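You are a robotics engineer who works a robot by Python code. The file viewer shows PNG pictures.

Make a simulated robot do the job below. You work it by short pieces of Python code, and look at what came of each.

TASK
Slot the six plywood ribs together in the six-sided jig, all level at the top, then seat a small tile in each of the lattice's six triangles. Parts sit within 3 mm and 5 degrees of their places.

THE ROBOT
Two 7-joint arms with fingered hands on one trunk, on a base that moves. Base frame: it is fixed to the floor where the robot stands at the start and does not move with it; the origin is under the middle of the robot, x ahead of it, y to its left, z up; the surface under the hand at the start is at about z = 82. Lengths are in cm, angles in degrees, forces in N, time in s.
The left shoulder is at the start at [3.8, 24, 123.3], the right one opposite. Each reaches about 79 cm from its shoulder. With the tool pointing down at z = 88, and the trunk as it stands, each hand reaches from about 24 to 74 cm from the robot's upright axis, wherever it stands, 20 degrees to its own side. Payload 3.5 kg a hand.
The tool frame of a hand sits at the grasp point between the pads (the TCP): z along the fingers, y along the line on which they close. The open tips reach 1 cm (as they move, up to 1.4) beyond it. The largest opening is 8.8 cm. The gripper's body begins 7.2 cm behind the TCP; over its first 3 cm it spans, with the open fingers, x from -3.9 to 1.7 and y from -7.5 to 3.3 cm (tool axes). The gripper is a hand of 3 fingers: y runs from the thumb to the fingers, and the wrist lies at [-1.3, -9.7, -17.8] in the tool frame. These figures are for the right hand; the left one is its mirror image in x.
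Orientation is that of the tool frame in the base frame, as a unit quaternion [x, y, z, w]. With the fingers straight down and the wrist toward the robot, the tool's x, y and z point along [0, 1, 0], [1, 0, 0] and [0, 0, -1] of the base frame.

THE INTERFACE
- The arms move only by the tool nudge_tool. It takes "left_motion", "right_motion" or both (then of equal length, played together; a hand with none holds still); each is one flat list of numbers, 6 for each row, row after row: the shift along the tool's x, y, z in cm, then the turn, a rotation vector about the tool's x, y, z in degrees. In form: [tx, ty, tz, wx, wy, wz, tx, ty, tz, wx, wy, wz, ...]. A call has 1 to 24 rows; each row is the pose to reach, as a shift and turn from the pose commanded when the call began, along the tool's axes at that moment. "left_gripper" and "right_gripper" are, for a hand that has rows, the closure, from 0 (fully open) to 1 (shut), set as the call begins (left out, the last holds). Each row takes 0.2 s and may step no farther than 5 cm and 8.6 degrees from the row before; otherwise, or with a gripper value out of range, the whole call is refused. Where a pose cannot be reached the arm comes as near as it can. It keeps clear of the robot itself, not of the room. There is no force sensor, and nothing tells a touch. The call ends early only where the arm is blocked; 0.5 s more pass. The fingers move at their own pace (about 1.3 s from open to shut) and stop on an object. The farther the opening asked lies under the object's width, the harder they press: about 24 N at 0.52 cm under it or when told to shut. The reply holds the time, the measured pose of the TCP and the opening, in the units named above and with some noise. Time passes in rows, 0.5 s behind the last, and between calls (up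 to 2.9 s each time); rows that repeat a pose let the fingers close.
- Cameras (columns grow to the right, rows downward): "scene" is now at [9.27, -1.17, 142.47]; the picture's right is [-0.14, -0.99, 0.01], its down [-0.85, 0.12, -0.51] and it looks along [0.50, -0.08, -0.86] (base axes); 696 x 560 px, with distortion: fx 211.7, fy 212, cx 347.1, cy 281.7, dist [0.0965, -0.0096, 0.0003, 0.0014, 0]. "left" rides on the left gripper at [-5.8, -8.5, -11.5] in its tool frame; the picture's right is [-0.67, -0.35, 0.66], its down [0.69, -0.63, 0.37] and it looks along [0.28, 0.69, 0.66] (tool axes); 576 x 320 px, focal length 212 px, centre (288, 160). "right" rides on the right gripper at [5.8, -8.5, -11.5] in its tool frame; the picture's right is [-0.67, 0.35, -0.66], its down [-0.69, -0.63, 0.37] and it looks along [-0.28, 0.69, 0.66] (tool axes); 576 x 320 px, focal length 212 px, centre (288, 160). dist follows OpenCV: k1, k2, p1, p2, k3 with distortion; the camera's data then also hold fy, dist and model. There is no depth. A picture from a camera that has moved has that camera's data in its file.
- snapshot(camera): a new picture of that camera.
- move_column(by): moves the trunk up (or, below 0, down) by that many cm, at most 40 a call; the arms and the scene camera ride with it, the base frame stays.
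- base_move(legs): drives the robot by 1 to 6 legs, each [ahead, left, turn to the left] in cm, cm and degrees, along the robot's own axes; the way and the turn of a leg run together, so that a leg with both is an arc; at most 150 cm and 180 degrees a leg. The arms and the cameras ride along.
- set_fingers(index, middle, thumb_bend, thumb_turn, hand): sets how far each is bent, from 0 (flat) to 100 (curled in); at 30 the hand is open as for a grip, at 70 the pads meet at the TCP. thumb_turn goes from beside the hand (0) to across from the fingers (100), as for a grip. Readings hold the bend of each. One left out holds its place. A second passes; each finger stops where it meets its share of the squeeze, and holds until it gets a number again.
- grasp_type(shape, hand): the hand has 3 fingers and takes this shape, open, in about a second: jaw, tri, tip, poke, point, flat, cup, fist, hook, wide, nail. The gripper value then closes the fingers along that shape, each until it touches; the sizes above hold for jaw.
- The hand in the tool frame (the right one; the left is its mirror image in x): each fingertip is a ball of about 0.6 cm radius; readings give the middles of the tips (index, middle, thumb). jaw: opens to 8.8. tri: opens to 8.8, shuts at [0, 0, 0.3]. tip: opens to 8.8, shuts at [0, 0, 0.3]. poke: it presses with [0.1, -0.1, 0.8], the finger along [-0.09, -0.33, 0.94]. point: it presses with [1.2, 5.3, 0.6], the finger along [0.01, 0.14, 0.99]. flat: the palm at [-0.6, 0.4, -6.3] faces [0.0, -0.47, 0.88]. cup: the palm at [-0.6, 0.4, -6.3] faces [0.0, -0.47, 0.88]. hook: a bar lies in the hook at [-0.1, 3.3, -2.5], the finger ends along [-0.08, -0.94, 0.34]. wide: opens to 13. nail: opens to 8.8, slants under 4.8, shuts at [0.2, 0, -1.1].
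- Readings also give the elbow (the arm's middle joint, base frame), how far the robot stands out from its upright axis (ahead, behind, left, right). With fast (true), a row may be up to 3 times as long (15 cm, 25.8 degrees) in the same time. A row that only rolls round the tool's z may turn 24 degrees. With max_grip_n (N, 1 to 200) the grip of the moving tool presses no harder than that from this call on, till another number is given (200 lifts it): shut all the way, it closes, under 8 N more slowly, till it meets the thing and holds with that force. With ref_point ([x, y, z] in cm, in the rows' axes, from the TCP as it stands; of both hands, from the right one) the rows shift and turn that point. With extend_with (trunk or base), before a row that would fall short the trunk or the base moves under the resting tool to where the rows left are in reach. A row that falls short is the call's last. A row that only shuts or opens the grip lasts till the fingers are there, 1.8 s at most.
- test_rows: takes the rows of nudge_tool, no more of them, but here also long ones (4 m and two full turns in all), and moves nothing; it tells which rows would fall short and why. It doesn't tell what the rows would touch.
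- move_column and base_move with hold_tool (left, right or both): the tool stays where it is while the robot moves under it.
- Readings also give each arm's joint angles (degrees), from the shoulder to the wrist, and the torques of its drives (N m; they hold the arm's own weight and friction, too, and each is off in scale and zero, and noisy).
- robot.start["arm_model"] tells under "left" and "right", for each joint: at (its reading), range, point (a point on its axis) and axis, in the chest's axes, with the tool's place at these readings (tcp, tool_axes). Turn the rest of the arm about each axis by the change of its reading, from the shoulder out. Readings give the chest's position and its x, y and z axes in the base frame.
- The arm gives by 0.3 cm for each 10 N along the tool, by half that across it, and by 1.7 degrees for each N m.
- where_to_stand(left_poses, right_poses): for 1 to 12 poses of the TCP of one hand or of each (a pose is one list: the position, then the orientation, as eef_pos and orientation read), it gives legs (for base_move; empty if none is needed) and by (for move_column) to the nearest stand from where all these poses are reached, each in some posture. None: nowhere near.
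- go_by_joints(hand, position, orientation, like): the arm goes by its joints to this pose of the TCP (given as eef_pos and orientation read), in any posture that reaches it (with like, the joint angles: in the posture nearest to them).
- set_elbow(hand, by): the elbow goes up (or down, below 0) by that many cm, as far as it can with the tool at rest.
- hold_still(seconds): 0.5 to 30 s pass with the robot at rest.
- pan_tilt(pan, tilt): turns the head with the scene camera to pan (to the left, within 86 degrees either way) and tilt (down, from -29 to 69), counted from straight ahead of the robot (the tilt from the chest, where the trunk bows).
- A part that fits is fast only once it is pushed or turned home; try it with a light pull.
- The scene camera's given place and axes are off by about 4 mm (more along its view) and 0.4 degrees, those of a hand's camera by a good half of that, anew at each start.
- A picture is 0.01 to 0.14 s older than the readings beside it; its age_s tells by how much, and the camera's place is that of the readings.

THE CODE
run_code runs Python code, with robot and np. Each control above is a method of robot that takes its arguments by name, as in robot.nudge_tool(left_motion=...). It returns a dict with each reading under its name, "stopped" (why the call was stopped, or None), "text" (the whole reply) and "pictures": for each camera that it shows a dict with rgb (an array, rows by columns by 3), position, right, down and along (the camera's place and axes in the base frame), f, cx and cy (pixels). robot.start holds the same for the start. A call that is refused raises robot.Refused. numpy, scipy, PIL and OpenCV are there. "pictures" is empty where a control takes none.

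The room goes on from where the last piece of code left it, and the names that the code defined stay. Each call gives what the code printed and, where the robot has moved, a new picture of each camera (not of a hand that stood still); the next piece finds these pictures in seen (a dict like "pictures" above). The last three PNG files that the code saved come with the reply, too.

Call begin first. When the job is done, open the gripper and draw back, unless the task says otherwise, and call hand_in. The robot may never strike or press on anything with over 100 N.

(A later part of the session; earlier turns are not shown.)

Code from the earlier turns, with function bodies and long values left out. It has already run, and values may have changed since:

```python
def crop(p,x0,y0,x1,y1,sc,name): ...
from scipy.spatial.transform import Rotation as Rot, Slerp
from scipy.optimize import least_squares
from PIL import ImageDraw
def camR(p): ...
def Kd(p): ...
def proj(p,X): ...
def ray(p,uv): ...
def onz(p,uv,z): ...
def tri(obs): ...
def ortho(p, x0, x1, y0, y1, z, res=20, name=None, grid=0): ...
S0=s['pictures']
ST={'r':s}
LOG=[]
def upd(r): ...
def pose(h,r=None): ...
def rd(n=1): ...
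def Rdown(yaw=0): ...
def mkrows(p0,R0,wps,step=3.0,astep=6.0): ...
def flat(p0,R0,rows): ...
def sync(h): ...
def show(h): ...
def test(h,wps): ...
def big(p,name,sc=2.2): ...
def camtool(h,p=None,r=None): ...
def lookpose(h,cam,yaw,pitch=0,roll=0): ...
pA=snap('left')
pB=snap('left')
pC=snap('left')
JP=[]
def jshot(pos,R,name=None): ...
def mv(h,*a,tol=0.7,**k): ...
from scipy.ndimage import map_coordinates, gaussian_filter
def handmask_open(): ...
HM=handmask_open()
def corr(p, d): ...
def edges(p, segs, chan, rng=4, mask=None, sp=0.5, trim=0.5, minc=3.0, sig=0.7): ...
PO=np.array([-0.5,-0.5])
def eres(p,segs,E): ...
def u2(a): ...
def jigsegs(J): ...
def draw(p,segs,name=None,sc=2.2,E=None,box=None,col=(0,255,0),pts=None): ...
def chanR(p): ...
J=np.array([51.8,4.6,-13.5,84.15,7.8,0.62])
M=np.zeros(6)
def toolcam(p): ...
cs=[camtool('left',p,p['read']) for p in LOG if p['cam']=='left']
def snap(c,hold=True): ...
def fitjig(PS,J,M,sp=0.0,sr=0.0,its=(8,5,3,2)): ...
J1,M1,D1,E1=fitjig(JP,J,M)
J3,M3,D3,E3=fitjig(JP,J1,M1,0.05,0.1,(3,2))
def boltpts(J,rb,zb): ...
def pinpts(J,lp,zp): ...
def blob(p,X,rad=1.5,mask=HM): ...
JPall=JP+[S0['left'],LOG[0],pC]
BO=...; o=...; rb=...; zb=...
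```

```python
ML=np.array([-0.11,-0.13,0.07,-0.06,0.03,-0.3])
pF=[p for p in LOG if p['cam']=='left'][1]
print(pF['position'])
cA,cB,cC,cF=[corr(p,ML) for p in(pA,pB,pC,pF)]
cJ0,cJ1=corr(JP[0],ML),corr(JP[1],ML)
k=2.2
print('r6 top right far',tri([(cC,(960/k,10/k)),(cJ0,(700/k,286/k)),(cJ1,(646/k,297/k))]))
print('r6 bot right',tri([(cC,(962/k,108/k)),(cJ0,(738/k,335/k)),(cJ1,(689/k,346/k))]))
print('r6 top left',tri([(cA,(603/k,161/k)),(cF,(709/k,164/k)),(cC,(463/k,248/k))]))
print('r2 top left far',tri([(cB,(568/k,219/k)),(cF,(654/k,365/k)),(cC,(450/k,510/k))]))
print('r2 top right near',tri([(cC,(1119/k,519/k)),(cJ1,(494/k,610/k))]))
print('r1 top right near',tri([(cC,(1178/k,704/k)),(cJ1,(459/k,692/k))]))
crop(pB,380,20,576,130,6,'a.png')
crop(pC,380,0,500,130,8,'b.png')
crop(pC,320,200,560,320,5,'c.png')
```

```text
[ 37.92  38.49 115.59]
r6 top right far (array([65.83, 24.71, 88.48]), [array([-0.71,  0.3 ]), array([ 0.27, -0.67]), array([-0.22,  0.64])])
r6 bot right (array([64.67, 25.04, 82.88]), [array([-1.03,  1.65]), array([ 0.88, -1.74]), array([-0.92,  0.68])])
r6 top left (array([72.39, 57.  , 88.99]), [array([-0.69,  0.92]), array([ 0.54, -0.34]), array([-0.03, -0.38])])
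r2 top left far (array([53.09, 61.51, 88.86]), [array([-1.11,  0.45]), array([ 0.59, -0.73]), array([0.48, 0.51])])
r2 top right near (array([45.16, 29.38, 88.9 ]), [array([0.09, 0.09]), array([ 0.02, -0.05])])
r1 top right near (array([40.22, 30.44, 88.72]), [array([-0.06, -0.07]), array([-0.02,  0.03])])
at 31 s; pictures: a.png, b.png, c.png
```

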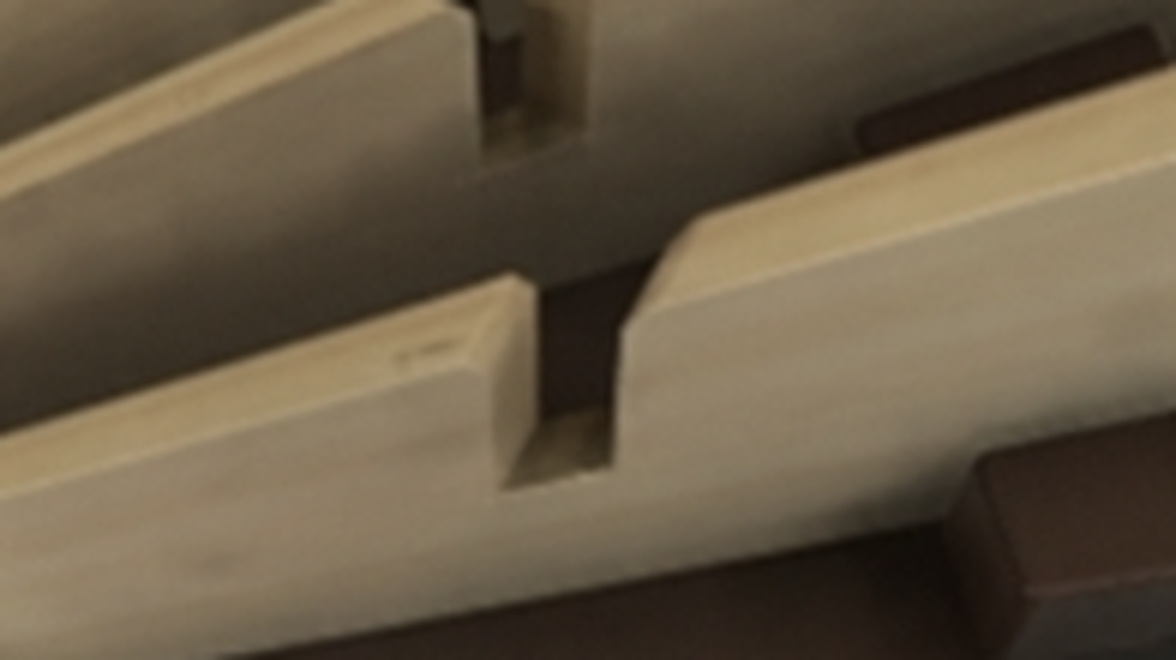

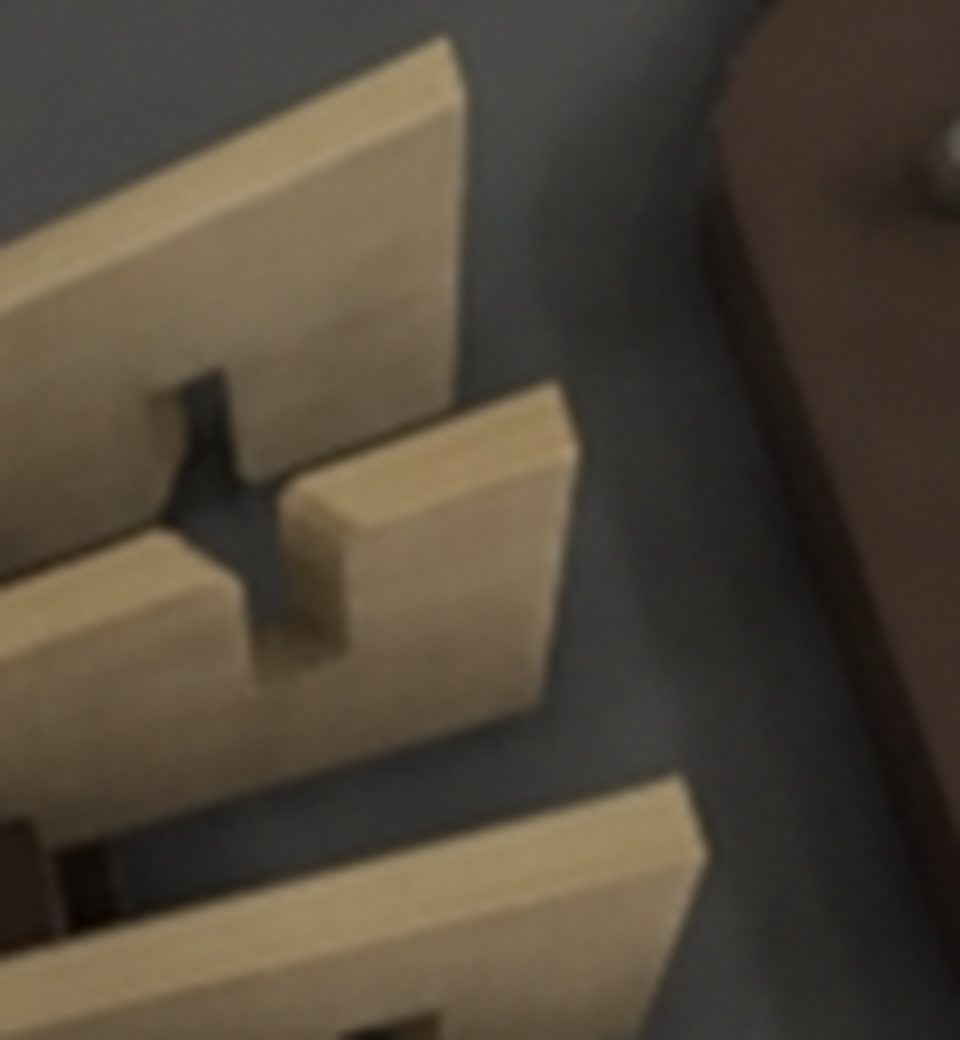

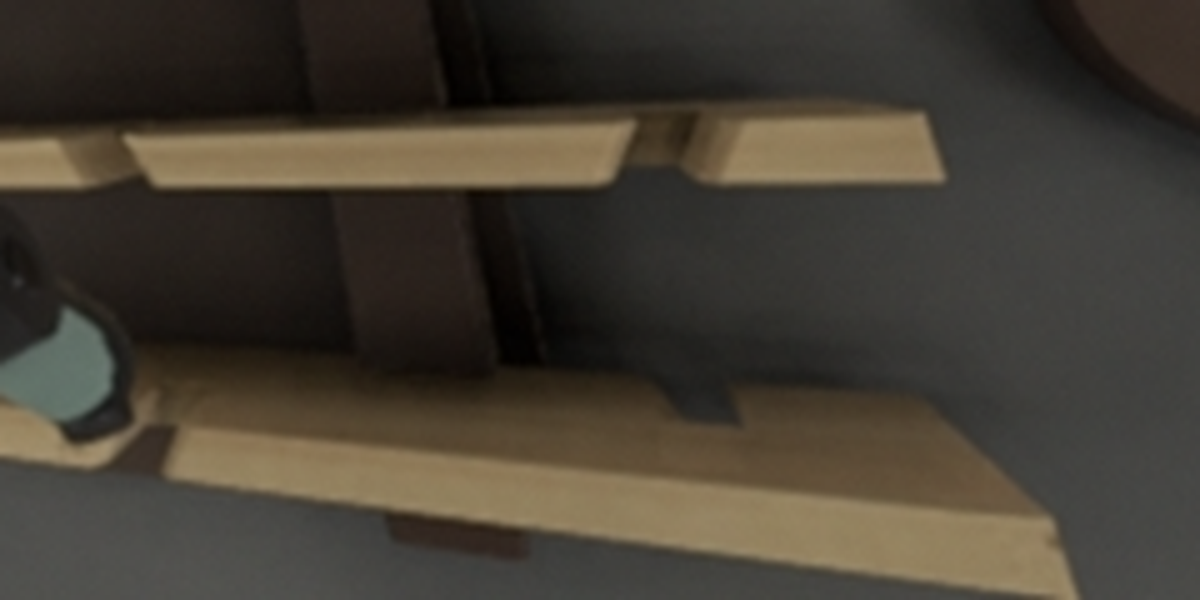

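```python
G=dict(L=33.,H=5.6,T=0.8,a=9.05,w=1.1,D=2.8,c=0.2,ch=0.3)
KIND={'up':[1,1,1,1],'down':[-1,-1,-1,-1],'mix':[-1,1,-1,1]}
SL=[1,-1,1,-1]; U0=np.array([1.5,.5,-.5,-1.5]); t30=np.tan(np.pi/6)
def ribprofile(G,kind,n):
    L,H=G['L'],G['H']; w=G['w']/2; c=G['c']; ch=G['ch']; D=G['D']
    P=[(L/2,0)]
    for j in range(4):
        if KIND[kind][j]>0:
            u=U0[j]*G['a']+SL[j]*n*t30; P+=[(u+w+c,0),(u+w,-ch),(u+w,-D),(u-w,-D),(u-w,-ch),(u-w-c,0)]
    P+=[(-L/2,0),(-L/2,-H)]
    for j in range(3,-1,-1):
        if KIND[kind][j]<0:
            u=U0[j]*G['a']+SL[j]*n*t30; P+=[(u-w-c,-H),(u-w,-H+ch),(u-w,-H+D),(u+w,-H+D),(u+w,-H+ch),(u+w+c,-H)]
    P+=[(L/2,-H)]
    return np.array([(n,u,z) for u,z in P])
def ribinside(G,kind,Q,eps=0.03):
    n,u,z=Q[...,0],Q[...,1],Q[...,2]
    ins=(abs(n)<G['T']/2-eps)&(abs(u)<G['L']/2-eps)&(z<-eps)&(z>-G['H']+eps)
    for j in range(4):
        dd=-z if KIND[kind][j]>0 else z+G['H']
        hw=G['w']/2+G['c']*np.clip(1-dd/G['ch'],0,1)+eps
        ins&=~((abs(u-U0[j]*G['a']-SL[j]*n*t30)<hw)&(dd<G['D']+eps))
    return ins
def ribsegs(G,kind,P,R,cam=None):
    # local axes: n (outward), u, up. Edges flagged silhouette / crease
    a=ribprofile(G,kind,G['T']/2); b=ribprofile(G,kind,-G['T']/2); m=len(a); S=[]
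    A=R.apply(a)+P; B=R.apply(b)+P; nn=R.apply([1,0,0.])
    tn=np.roll(A,-1,0)-A; N=np.cross(tn,B-A); N/=np.linalg.norm(N,axis=1)[:,None]
    if N[0]@R.apply([0,0,1.])<0: N=-N
    for i in range(m):
        j=(i+1)%m
        S.append((A[i],A[j],N[i],nn)); S.append((B[i],B[j],N[i],-nn)); S.append((A[i],B[i],N[i],N[i-1]))
    return S
def occluded(G,ribs,cam,X):
    occ=np.zeros(len(X),bool)
    for kind,P,R in ribs:
        c=R.inv().apply(cam-P); x=R.inv().apply(X-P); d=c-x
        lo=np.array([-G['T']/2,-G['L']/2,-G['H']]);hi=np.array([G['T']/2,G['L']/2,0])
        with np.errstate(all='ignore'):
            t1=(lo-x)/d; t2=(hi-x)/d
        ta=np.clip(np.nanmax(np.minimum(t1,t2),1),0,1); tb=np.clip(np.nanmin(np.maximum(t1,t2),1),0,1)
        ts=ta[:,None]+(tb-ta)[:,None]*np.linspace(0.03,0.97,12)
        occ|=(tb>ta)&ribinside(G,kind,x[:,None]+ts[...,None]*d[:,None]).any(1)
    return occ
def visib(p,S):
    # -> segs for edges(): with polarity 1 on silhouettes (inside brighter), 0 on creases; keeps index
    out=[];idx=[]
    for i,(A,B,N1,N2) in enumerate(S):
        v=p['position']-(A+B)/2; v/=np.linalg.norm(v); f1,f2=v@N1,v@N2
        if f1<=0 and f2<=0: continue
        sil=(f1<=0 or f2<=0); I=-(N1+N2); I/=np.linalg.norm(I)+1e-9
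        out.append((A,B,I,1 if sil else 0)); idx.append(i)
    return out,np.array(idx)
def chanW(p):
    a=p['rgb'].astype(float); return a[...,0]+0.3*a[...,1]-0.6*a[...,2]
def ribedges(p,G,rib,ribs,rng,mask,minlen=0.6,sp=0.5,crease=True,minc=3,trim=0.3):
    S=ribsegs(G,*rib); V,idx=visib(p,S)
    keep=[i for i,v in enumerate(V) if np.linalg.norm(v[1]-v[0])>minlen and (crease or v[3])]; V=[V[i] for i in keep]; idx=idx[keep]
    E=edges(p,V,chanW(p),rng,mask,sp=sp,trim=trim,minc=minc)
    if len(E)==0: return E
    E[:,0]=idx[E[:,0].astype(int)]
    A=np.array([s[0] for s in S]);B=np.array([s[1] for s in S]); i=E[:,0].astype(int); X=A[i]+E[:,1:2]*(B[i]-A[i])
    return E[~occluded(G,ribs,p['position'],X)]
def drawribs(p,G,ribs,name=None,sc=2.2,box=None,Es=None,extra=None):
    h,w=p['rgb'].shape[:2]; x0,y0,x1,y1=box or (0,0,w,h)
    im=draw(p,extra or [],None,sc,None,box,col=(0,200,255)); D=ImageDraw.Draw(im); f=lambda uv:(uv+PO+0.5-[x0,y0])*sc
    for rib in ribs:
        V,_=visib(p,ribsegs(G,*rib))
        for A,B,_,_ in V:
            n=max(3,int(np.linalg.norm(B-A)/0.3)); X=A+np.linspace(0,1,n)[:,None]*(B-A)
            ok=~occluded(G,ribs,p['position'],X)&(((X-p['position'])@np.array(p['along']))>2); uv=f(proj(p,X))
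            for i in range(n-1):
                if ok[i] and ok[i+1]: D.line([tuple(uv[i]),tuple(uv[i+1])],fill=(0,255,0))
    for E in Es or []:
        for u in f(E[:,2:4]): D.ellipse([u[0]-1,u[1]-1,u[0]+1,u[1]+1],fill=(255,0,0))
    if name: im.save(name)
    return im
Rz=lambda a:Rot.from_euler('z',a,degrees=True)
kinds=['mix','up','down','mix','up','down']; outs=[180,0,0,180,180,0]
c1=np.array([40.22,30.44,0])+16.5*u2(78)+0.4*u2(-12); c6=(np.array([65.83,24.71,0])+[72.39,57,0])/2-0.4*u2(-12)
RK=np.array([[*(c1+(c6-c1)*i/5)[:2],88.8,-12,0] for i in range(6)])
def rackribs(RK): return [(kinds[i],RK[i,:3],Rz(RK[i,3])*Rot.from_euler('y',RK[i,4],degrees=True)*Rz(outs[i])) for i in range(6)]
print(RK)
drawribs(cF,G,rackribs(RK),'a.png',4,(280,0,576,280))
drawribs(cC,G,rackribs(RK),'b.png',3.4,(200,0,560,320))
```

```text
[[ 44.04  46.5   88.8  -12.     0.  ]
 [ 48.98  45.38  88.8  -12.     0.  ]
 [ 53.91  44.27  88.8  -12.     0.  ]
 [ 58.85  43.16  88.8  -12.     0.  ]
 [ 63.78  42.05  88.8  -12.     0.  ]
 [ 68.72  40.94  88.8  -12.     0.  ]]
at 31 s; pictures: a.png, b.png
```

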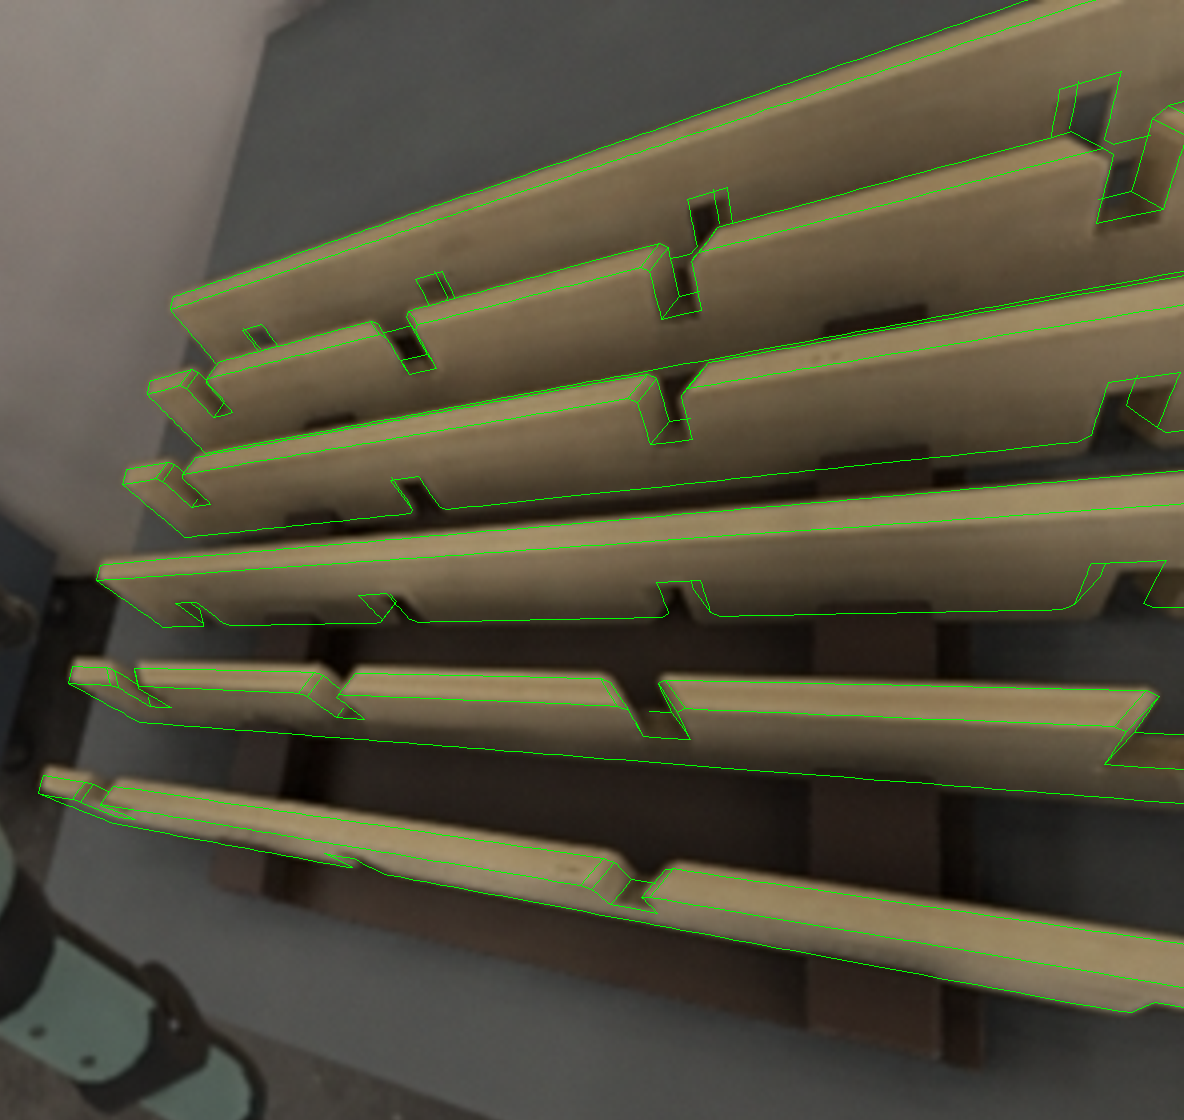

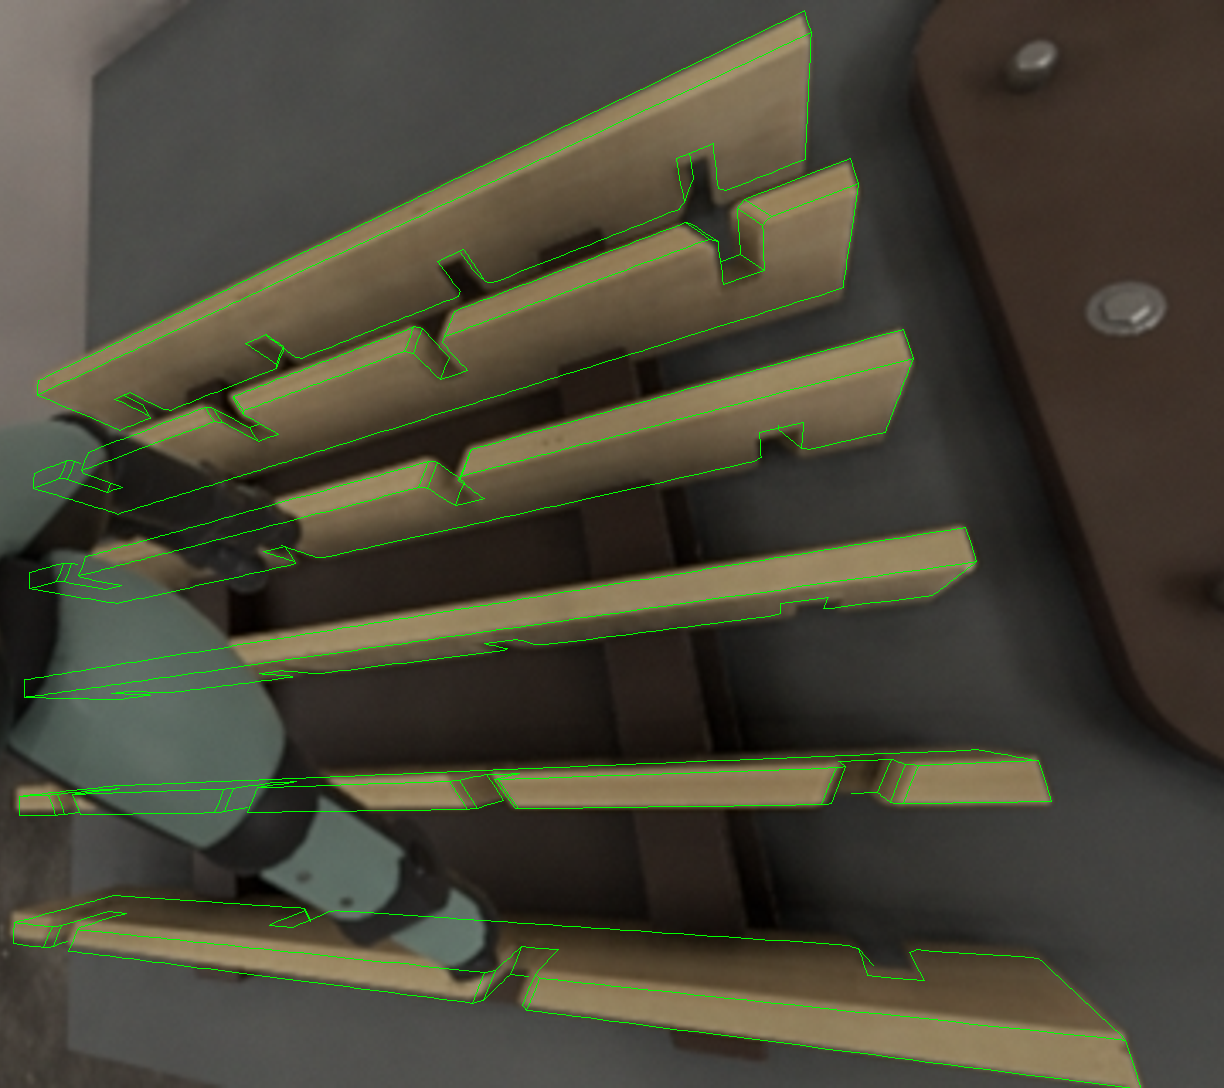

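```python
outs=[180,0,180,180,180,0]
GK=['L','H','T','a','w','D','c','ch']
PS=[cF,cA,cB,cC,cJ0,cJ1]; DD=np.zeros((len(PS),6))
for rng in(3,2,1.5):
    ribs=rackribs(RK); Es=[[ribedges(corr(p,DD[i]),G,rb_,ribs,rng,HM,minlen=0.25,sp=0.8) for rb_ in ribs] for i,p in enumerate(PS)]
    def f(x):
        g=dict(zip(GK,x[:8])); rk=x[8:38].reshape(6,5); dd=x[38:].reshape(-1,6); SS=[ribsegs(g,*r) for r in rackribs(rk)]; r=[]
        for i,p in enumerate(PS):
            q=corr(p,dd[i])
            for k in range(6): r.append(eres(q,SS[k],Es[i][k])/0.3)
        r+= [(dd/np.array([.04]*3+[.08]*3)).ravel()*2,rk[:,4]/1.0,(rk[:,2]-rk[:,2].mean())/0.01,(x[6:8]-[.2,.3])/0.1]
        return np.concatenate(r)
    o=least_squares(f,np.r_[[G[k] for k in GK],RK.ravel(),DD.ravel()],loss='cauchy',max_nfev=12)
    G=dict(zip(GK,o.x[:8])); RK=o.x[8:38].reshape(6,5); DD=o.x[38:].reshape(-1,6)
    print({k:round(v,2) for k,v in G.items()},np.median(abs(o.fun))*0.3)
print(RK);print(DD)
drawribs(corr(cF,DD[0]),G,rackribs(RK),'a.png',4,(280,0,576,280))
drawribs(corr(cB,DD[2]),G,rackribs(RK),'b.png',4,(250,0,576,180))
```

```text
{'L': np.float64(33.11), 'H': np.float64(5.93), 'T': np.float64(0.96), 'a': np.float64(9.04), 'w': np.float64(1.1), 'D': np.float64(2.97), 'c': np.float64(0.14), 'ch': np.float64(0.35)} 0.16810376721415898
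{'L': np.float64(33.06), 'H': np.float64(5.94), 'T': np.float64(0.96), 'a': np.float64(9.02), 'w': np.float64(1.09), 'D': np.float64(3.01), 'c': np.float64(0.14), 'ch': np.float64(0.37)} 0.1586933215599572
{'L': np.float64(33.04), 'H': np.float64(5.94), 'T': np.float64(0.96), 'a': np.float64(9.01), 'w': np.float64(1.09), 'D': np.float64(3.01), 'c': np.float64(0.14), 'ch': np.float64(0.4)} 0.151699434961612
[[ 44.23  46.3   88.79 -12.6    0.1 ]
 [ 49.13  45.2   88.8  -12.62   3.05]
 [ 54.02  44.12  88.79 -12.6   -0.17]
 [ 58.91  43.03  88.79 -12.63  -0.25]
 [ 63.79  41.93  88.79 -12.62  -0.08]
 [ 68.65  40.84  88.8  -12.6   -0.49]]
[[-0.   -0.09 -0.16  0.01  0.    0.08]
 [ 0.07 -0.    0.05  0.01 -0.09 -0.09]
 [-0.    0.   -0.2  -0.03 -0.02  0.  ]
 [ 0.17  0.   -0.07  0.12  0.01  0.01]
 [-0.01 -0.    0.01  0.1  -0.03 -0.  ]
 [ 0.    0.   -0.   -0.08  0.   -0.01]]
at 31 s; pictures: a.png, b.png
```

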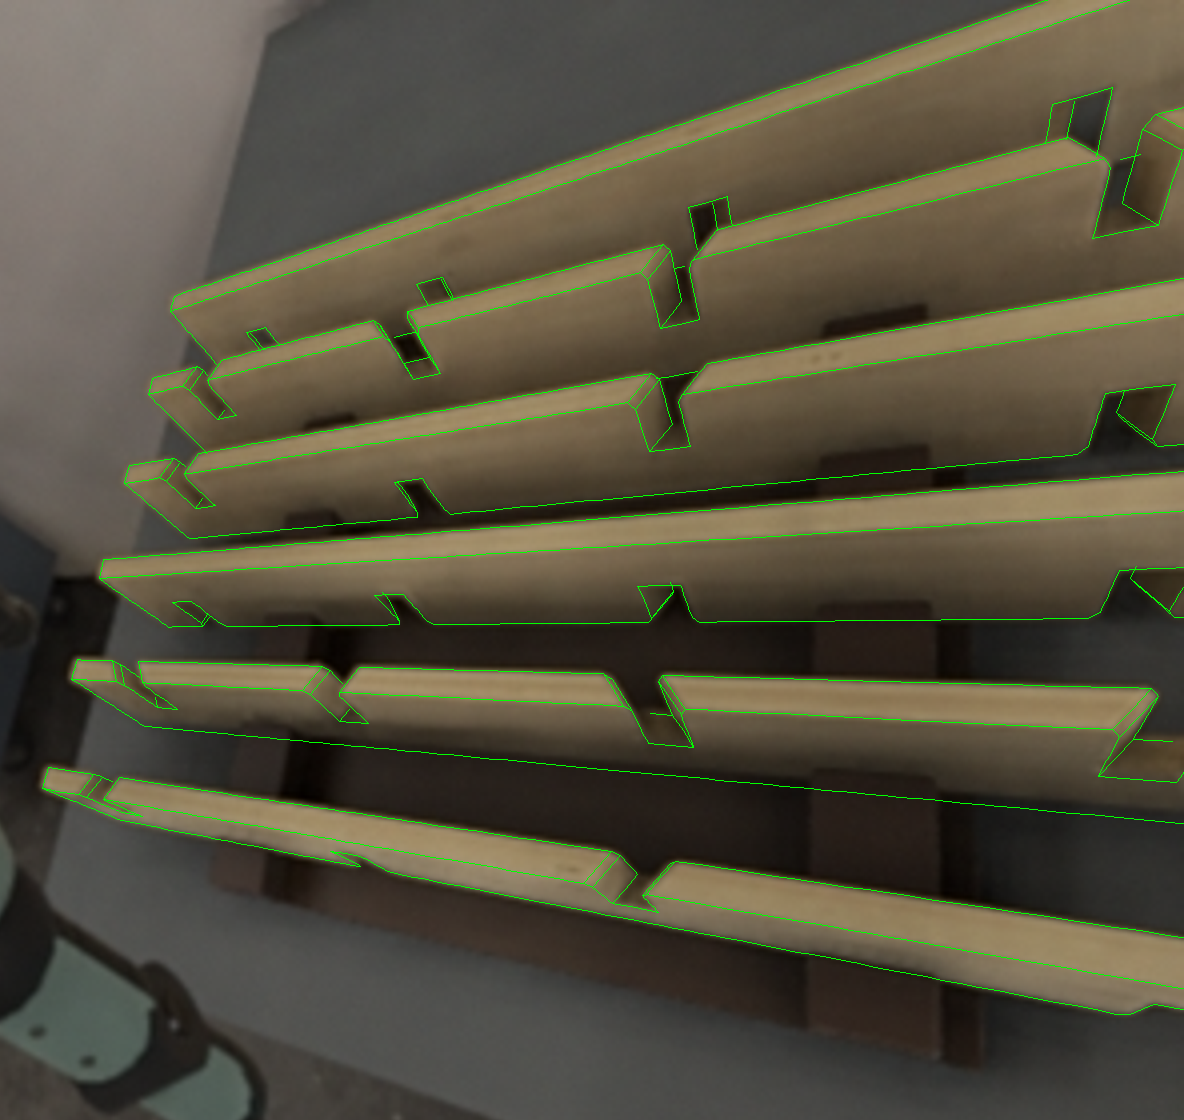

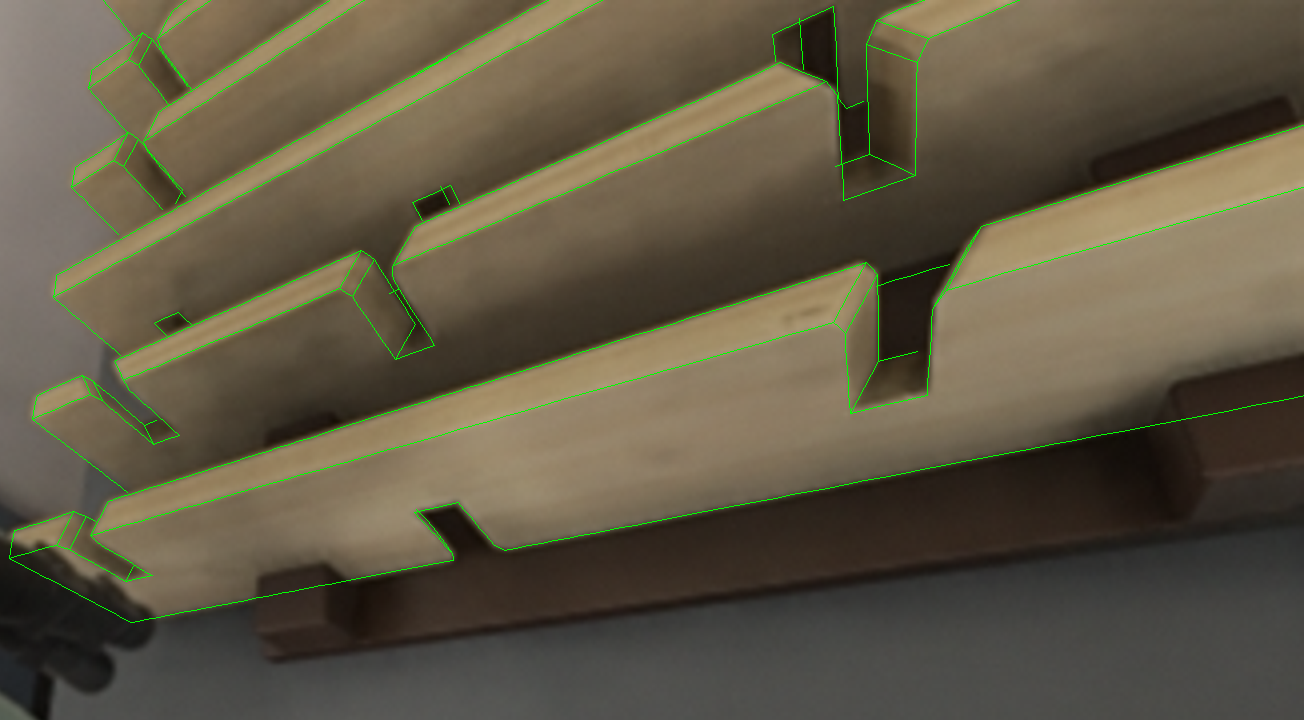

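```python
G=dict(L=33.,H=6.,T=0.9,a=9.0,w=1.15,D=3.0,c=0.17,ch=0.4)
GV=dict(G); GV.update(L=33.05,T=0.95,w=1.10,H=5.97)   # as it looks in pictures
J=np.array([51.86,4.62,-12.6,84.56,7.794,0.6])
PLAN=[(1,0,0),(4,3,0),(0,4,60),(3,1,-120),(2,2,-60),(5,5,-60)]
def P7(p,R): return [float(v) for v in list(p)+list(R.as_quat())]
poses=[]
for i,k,rot in PLAN:
    poses.append(P7([*RK[i,:2],87.5],Rdown(-12.6)))
    poses.append(P7(np.r_[J[:2],88.3]+J[4]*u2(J[2]+60*k),Rdown(-12.6+rot)))
print(robot.where_to_stand(left_poses=poses)['text'])
print(onz(S0['scene'],[(236,362),(420,380),(340,363)],0), onz(S0['scene'],[(340,363),(260,400),(425,400)],30), onz(S0['scene'],[(110,330),(520,362)],82))
mv('left',[45,12,104],Rdown(-12.6))
r=upd(robot.pan_tilt(pan=10,tilt=62)); ps=snap('scene'); big(ps,'a.png',1.8)
```

```text
legs: [[7.5, 7.5, 0.0]]
by: -20.0
[[ 45.02  62.02   0.  ]
 [ 18.56 -47.85   0.  ]
 [ 34.26  -1.4    0.  ]] [[ 29.    -1.35  30.  ]
 [ 19.39  36.06  30.  ]
 [  8.67 -37.49  30.  ]] [[ 38.6   58.47  82.  ]
 [ 14.5  -47.57  82.  ]]
left [ 44.98  12.21 104.03] w 8.79 err [-0.02  0.21  0.03] rot [-0.12 -0.39 -0.06] q [  48.   43.  -36.  125.   79. -118.   92.]
at 37 s; pictures: scene, left, a.png
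```

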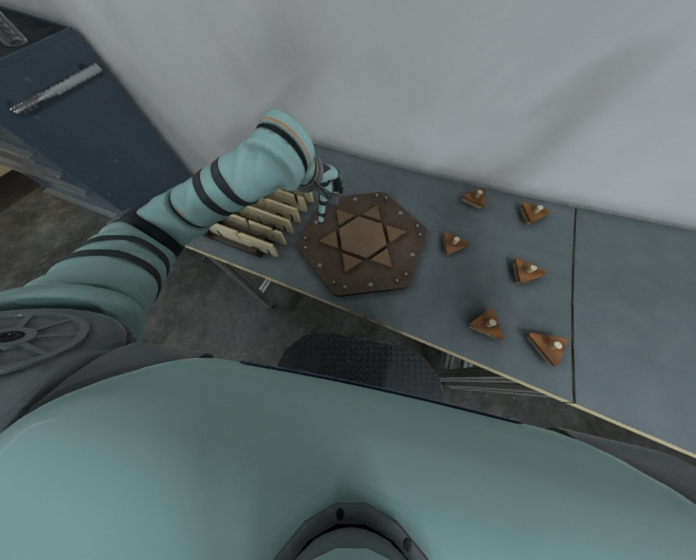

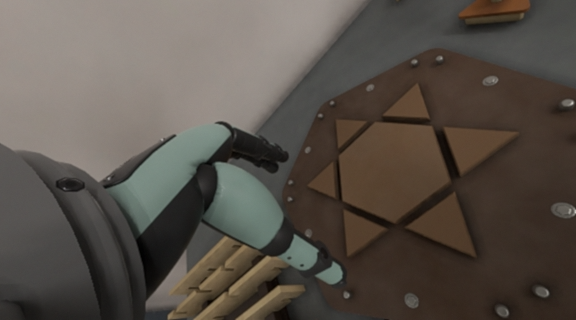

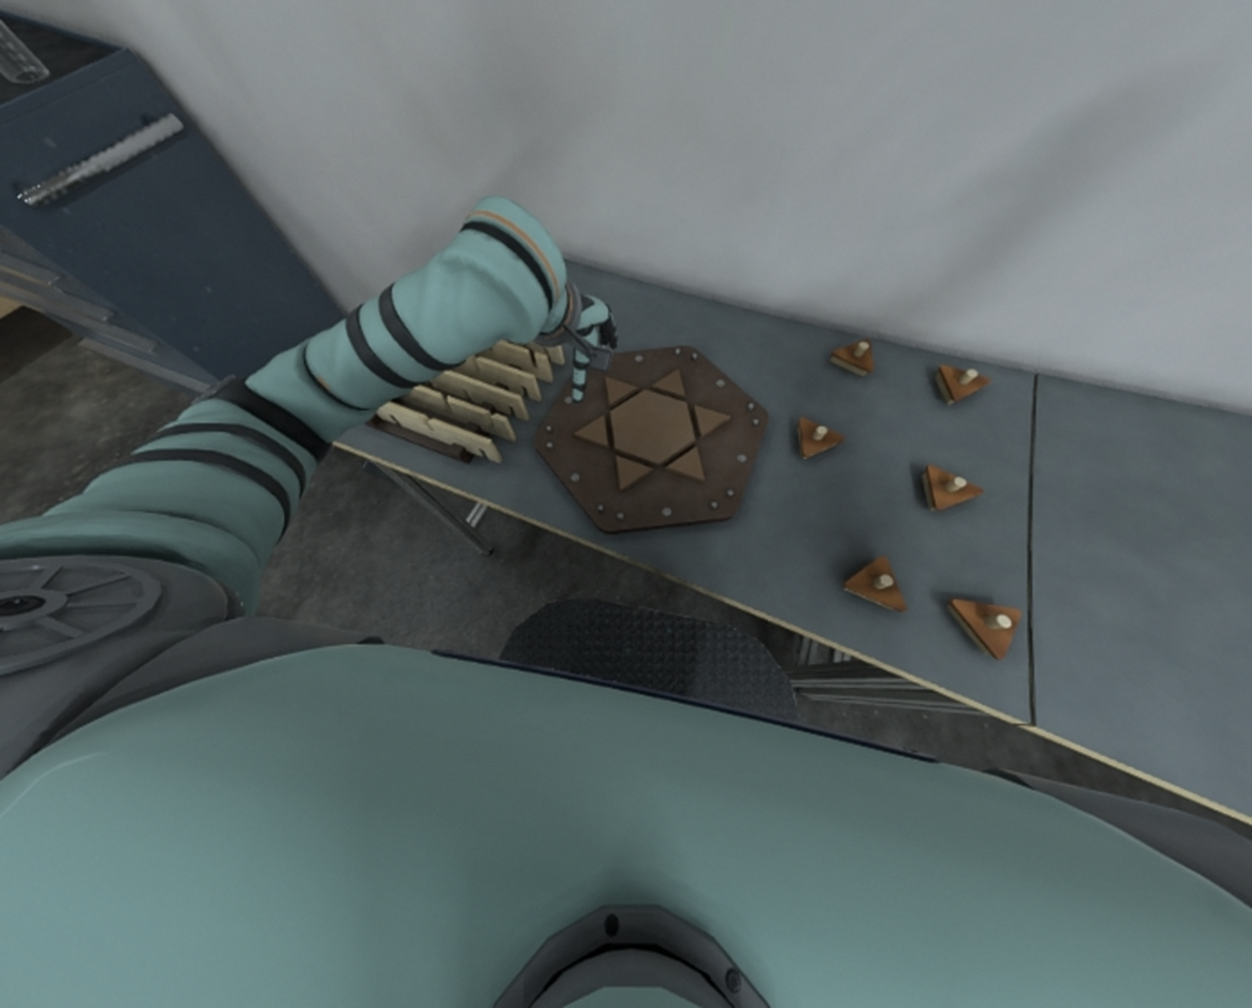

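```python
r=upd(robot.base_move(legs=[[5,8,-12.6]])); print(r['text'])
sync('left'); sync('right')
print(robot.where_to_stand(left_poses=poses)['text'])
r=upd(robot.pan_tilt(pan=10,tilt=52))
p=snap('left')
draw(corr(p,ML),jigsegs(J),'a.png')
```

```text
t: 38.8
left_eef_pos: [52.47, 9.65, 103.92]
left_orientation: [0.845, 0.535, 0.0, 0.003]
left_width: 8.79
left_shape: jaw
left_bend: [30.0, 30.0, 30.0, 97.0]
left_fingertips: [[-0.55, 4.85, 0.14], [0.91, 5.02, 0.31], [0.05, -5.02, 0.14]]
left_joint angles: [48.2, 43.1, -36.0, 125.1, 79.5, -117.9, 91.9]
left_joint torques: [12.7, 2.98, 4.05, 2.27, -0.27, -0.08, 0.1]
left_elbow: [39.53, 40.72, 109.7]
right_eef_pos: [33.82, -51.9, 115.49]
right_orientation: [0.779, 0.626, -0.001, 0.0]
right_width: 8.75
right_shape: jaw
right_bend: [30.0, 30.0, 30.0, 97.0]
right_fingertips: [[0.48, 4.91, 0.21], [-0.85, 5.01, 0.3], [0.04, -5.11, 0.05]]
right_joint angles: [-2.4, 82.6, 32.0, 102.5, 112.0, -96.5, 37.3]
right_joint torques: [6.12, 10.96, 4.46, -0.06, 0.05, 0.15, 0.11]
right_elbow: [-1.51, -46.65, 120.42]
trunk travel left (down, up): [-30.8, 14.7]
robot x, y, heading: [5.56, 7.42, -12.6]
stands out: [51.5, 25.7, 47.3, 60.9]
chest position: [5.04, 7.58, 123.17]
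chest axes: [[0.9743, -0.2168, -0.0614], [0.2172, 0.9761, 0.0002], [0.0599, -0.0135, 0.9981]]
head pan, tilt: [10.0, 62.0]
legs: []
by: -10.0
at 40 s; pictures: scene, right, left, a.png
```

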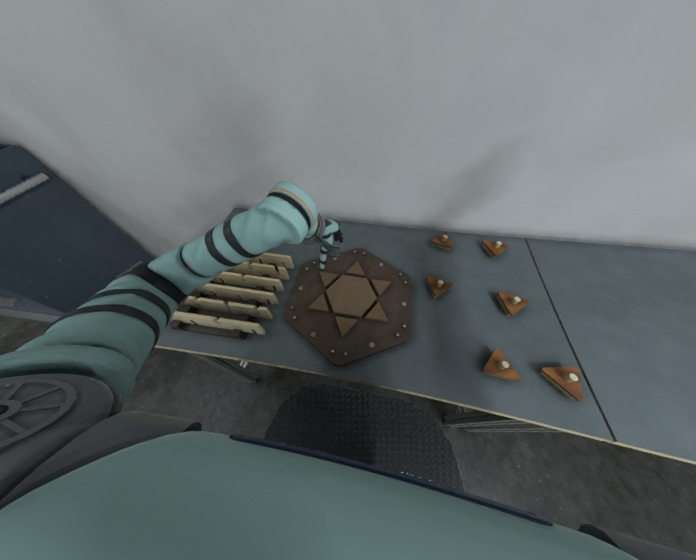

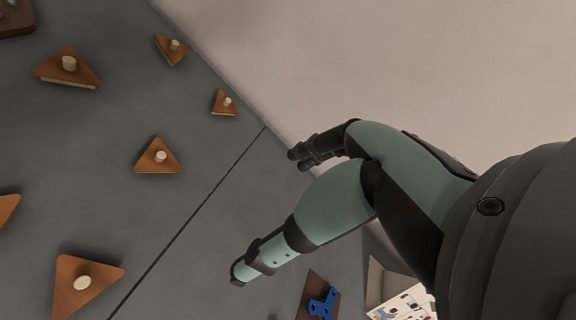

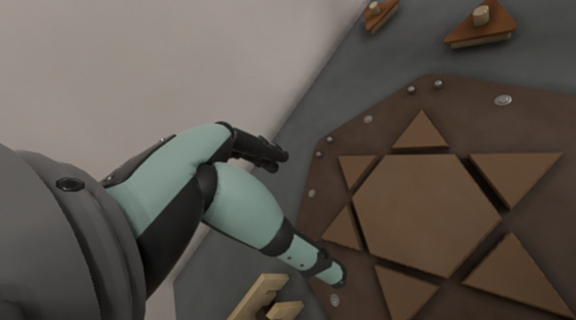

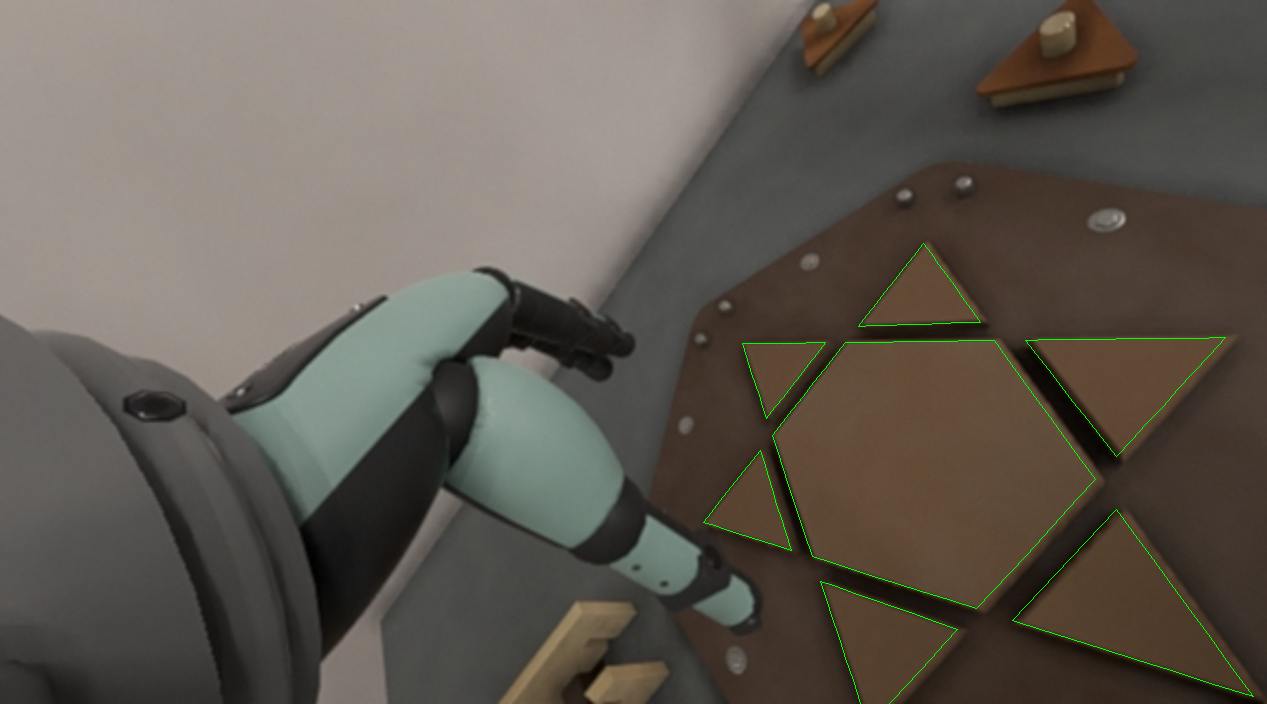

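```python
for i,k,rot in PLAN:
    a=np.r_[RK[i,:2],87.3]; b=np.r_[J[:2],88.0]+J[4]*u2(J[2]+60*k); Z=np.array([0,0,10.]); R0=Rdown(-12.6);R1=Rdown(-12.6+rot)
    print(i,k,rot); test('left',[(a+Z,R0),(a,R0),(a+Z,R0),(b+Z,R1),(b,R1)])
```

```text
1 0 0
every row is in reach
left fingertips at the last pose, as now bent (base frame): [[64.1, 1.2, 87.8], [64.5, 2.6, 87.7], [54.5, 3.9, 87.9]]
4 3 0
every row is in reach
left fingertips at the last pose, as now bent (base frame): [[48.9, 4.6, 87.8], [49.3, 6.0, 87.7], [39.3, 7.3, 87.9]]
0 4 60
left hand would fall short: row 4, 5 (row 4: joint 4 at its end (1 is at the shoulder); short by 36.4 cm and 46.0 degrees; the last pose is in reach with the trunk moved by -5.0 cm; with extend_with the robot looks for a place from which the rows are in reach)
left fingertips at the last pose, as now bent (base frame): [[50.2, 2.0, 87.8], [49.3, 3.1, 87.7], [43.2, -4.9, 87.9]]
3 1 -120
every row is in reach
left fingertips at the last pose, as now bent (base frame): [[53.4, 7.0, 87.8], [54.4, 6.0, 87.7], [60.5, 13.9, 87.9]]
2 2 -60
every row is in reach
left fingertips at the last pose, as now bent (base frame): [[50.5, 7.1, 87.8], [51.8, 7.4, 87.7], [48.0, 16.7, 87.9]]
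5 5 -60
every row is in reach
left fingertips at the last pose, as now bent (base frame): [[55.1, -7.8, 87.8], [56.5, -7.4, 87.7], [52.7, 1.8, 87.9]]
at 40 s; pictures: scene
```

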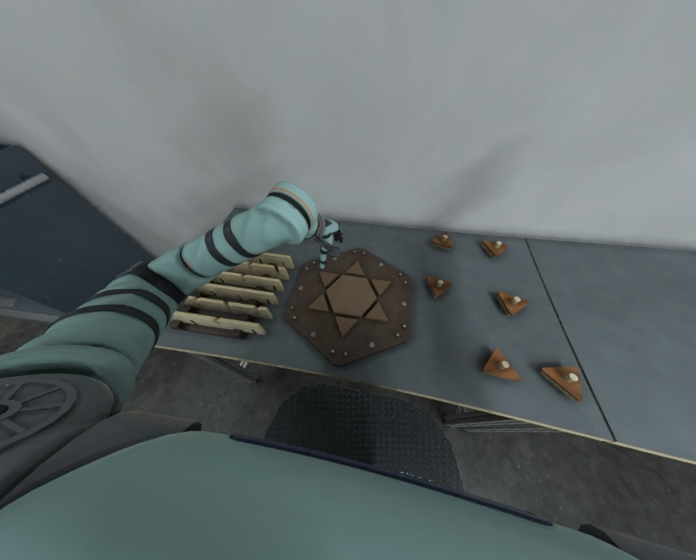

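```python
mv('left',wps=[([RK[1,0],RK[1,1],104],Rdown(-12.6)),([RK[1,0],RK[1,1],94],Rdown(-12.6))],grip=0.7)
print(ST['r']['left_fingertips'],ST['r']['left_bend'])
p=snap('left')
drawribs(corr(p,ML),GV,rackribs(RK),'a.png')
ps=snap('scene'); crop(ps,130,180,330,360,5,'b.png')
```

```text
left [49.03 44.9  94.01] w 2.54 err [-0.1  -0.3   0.01] rot [-0.07  0.09  0.1 ] q [-17.  49.  24. 120.  78. -84.  29.]
[[-0.49, 1.88, 0.36], [0.88, 1.85, 0.33], [0.03, -2.14, 0.31]] [58.0, 58.0, 59.0, 100.0]
at 46 s; pictures: scene, left, a.png, b.png
```

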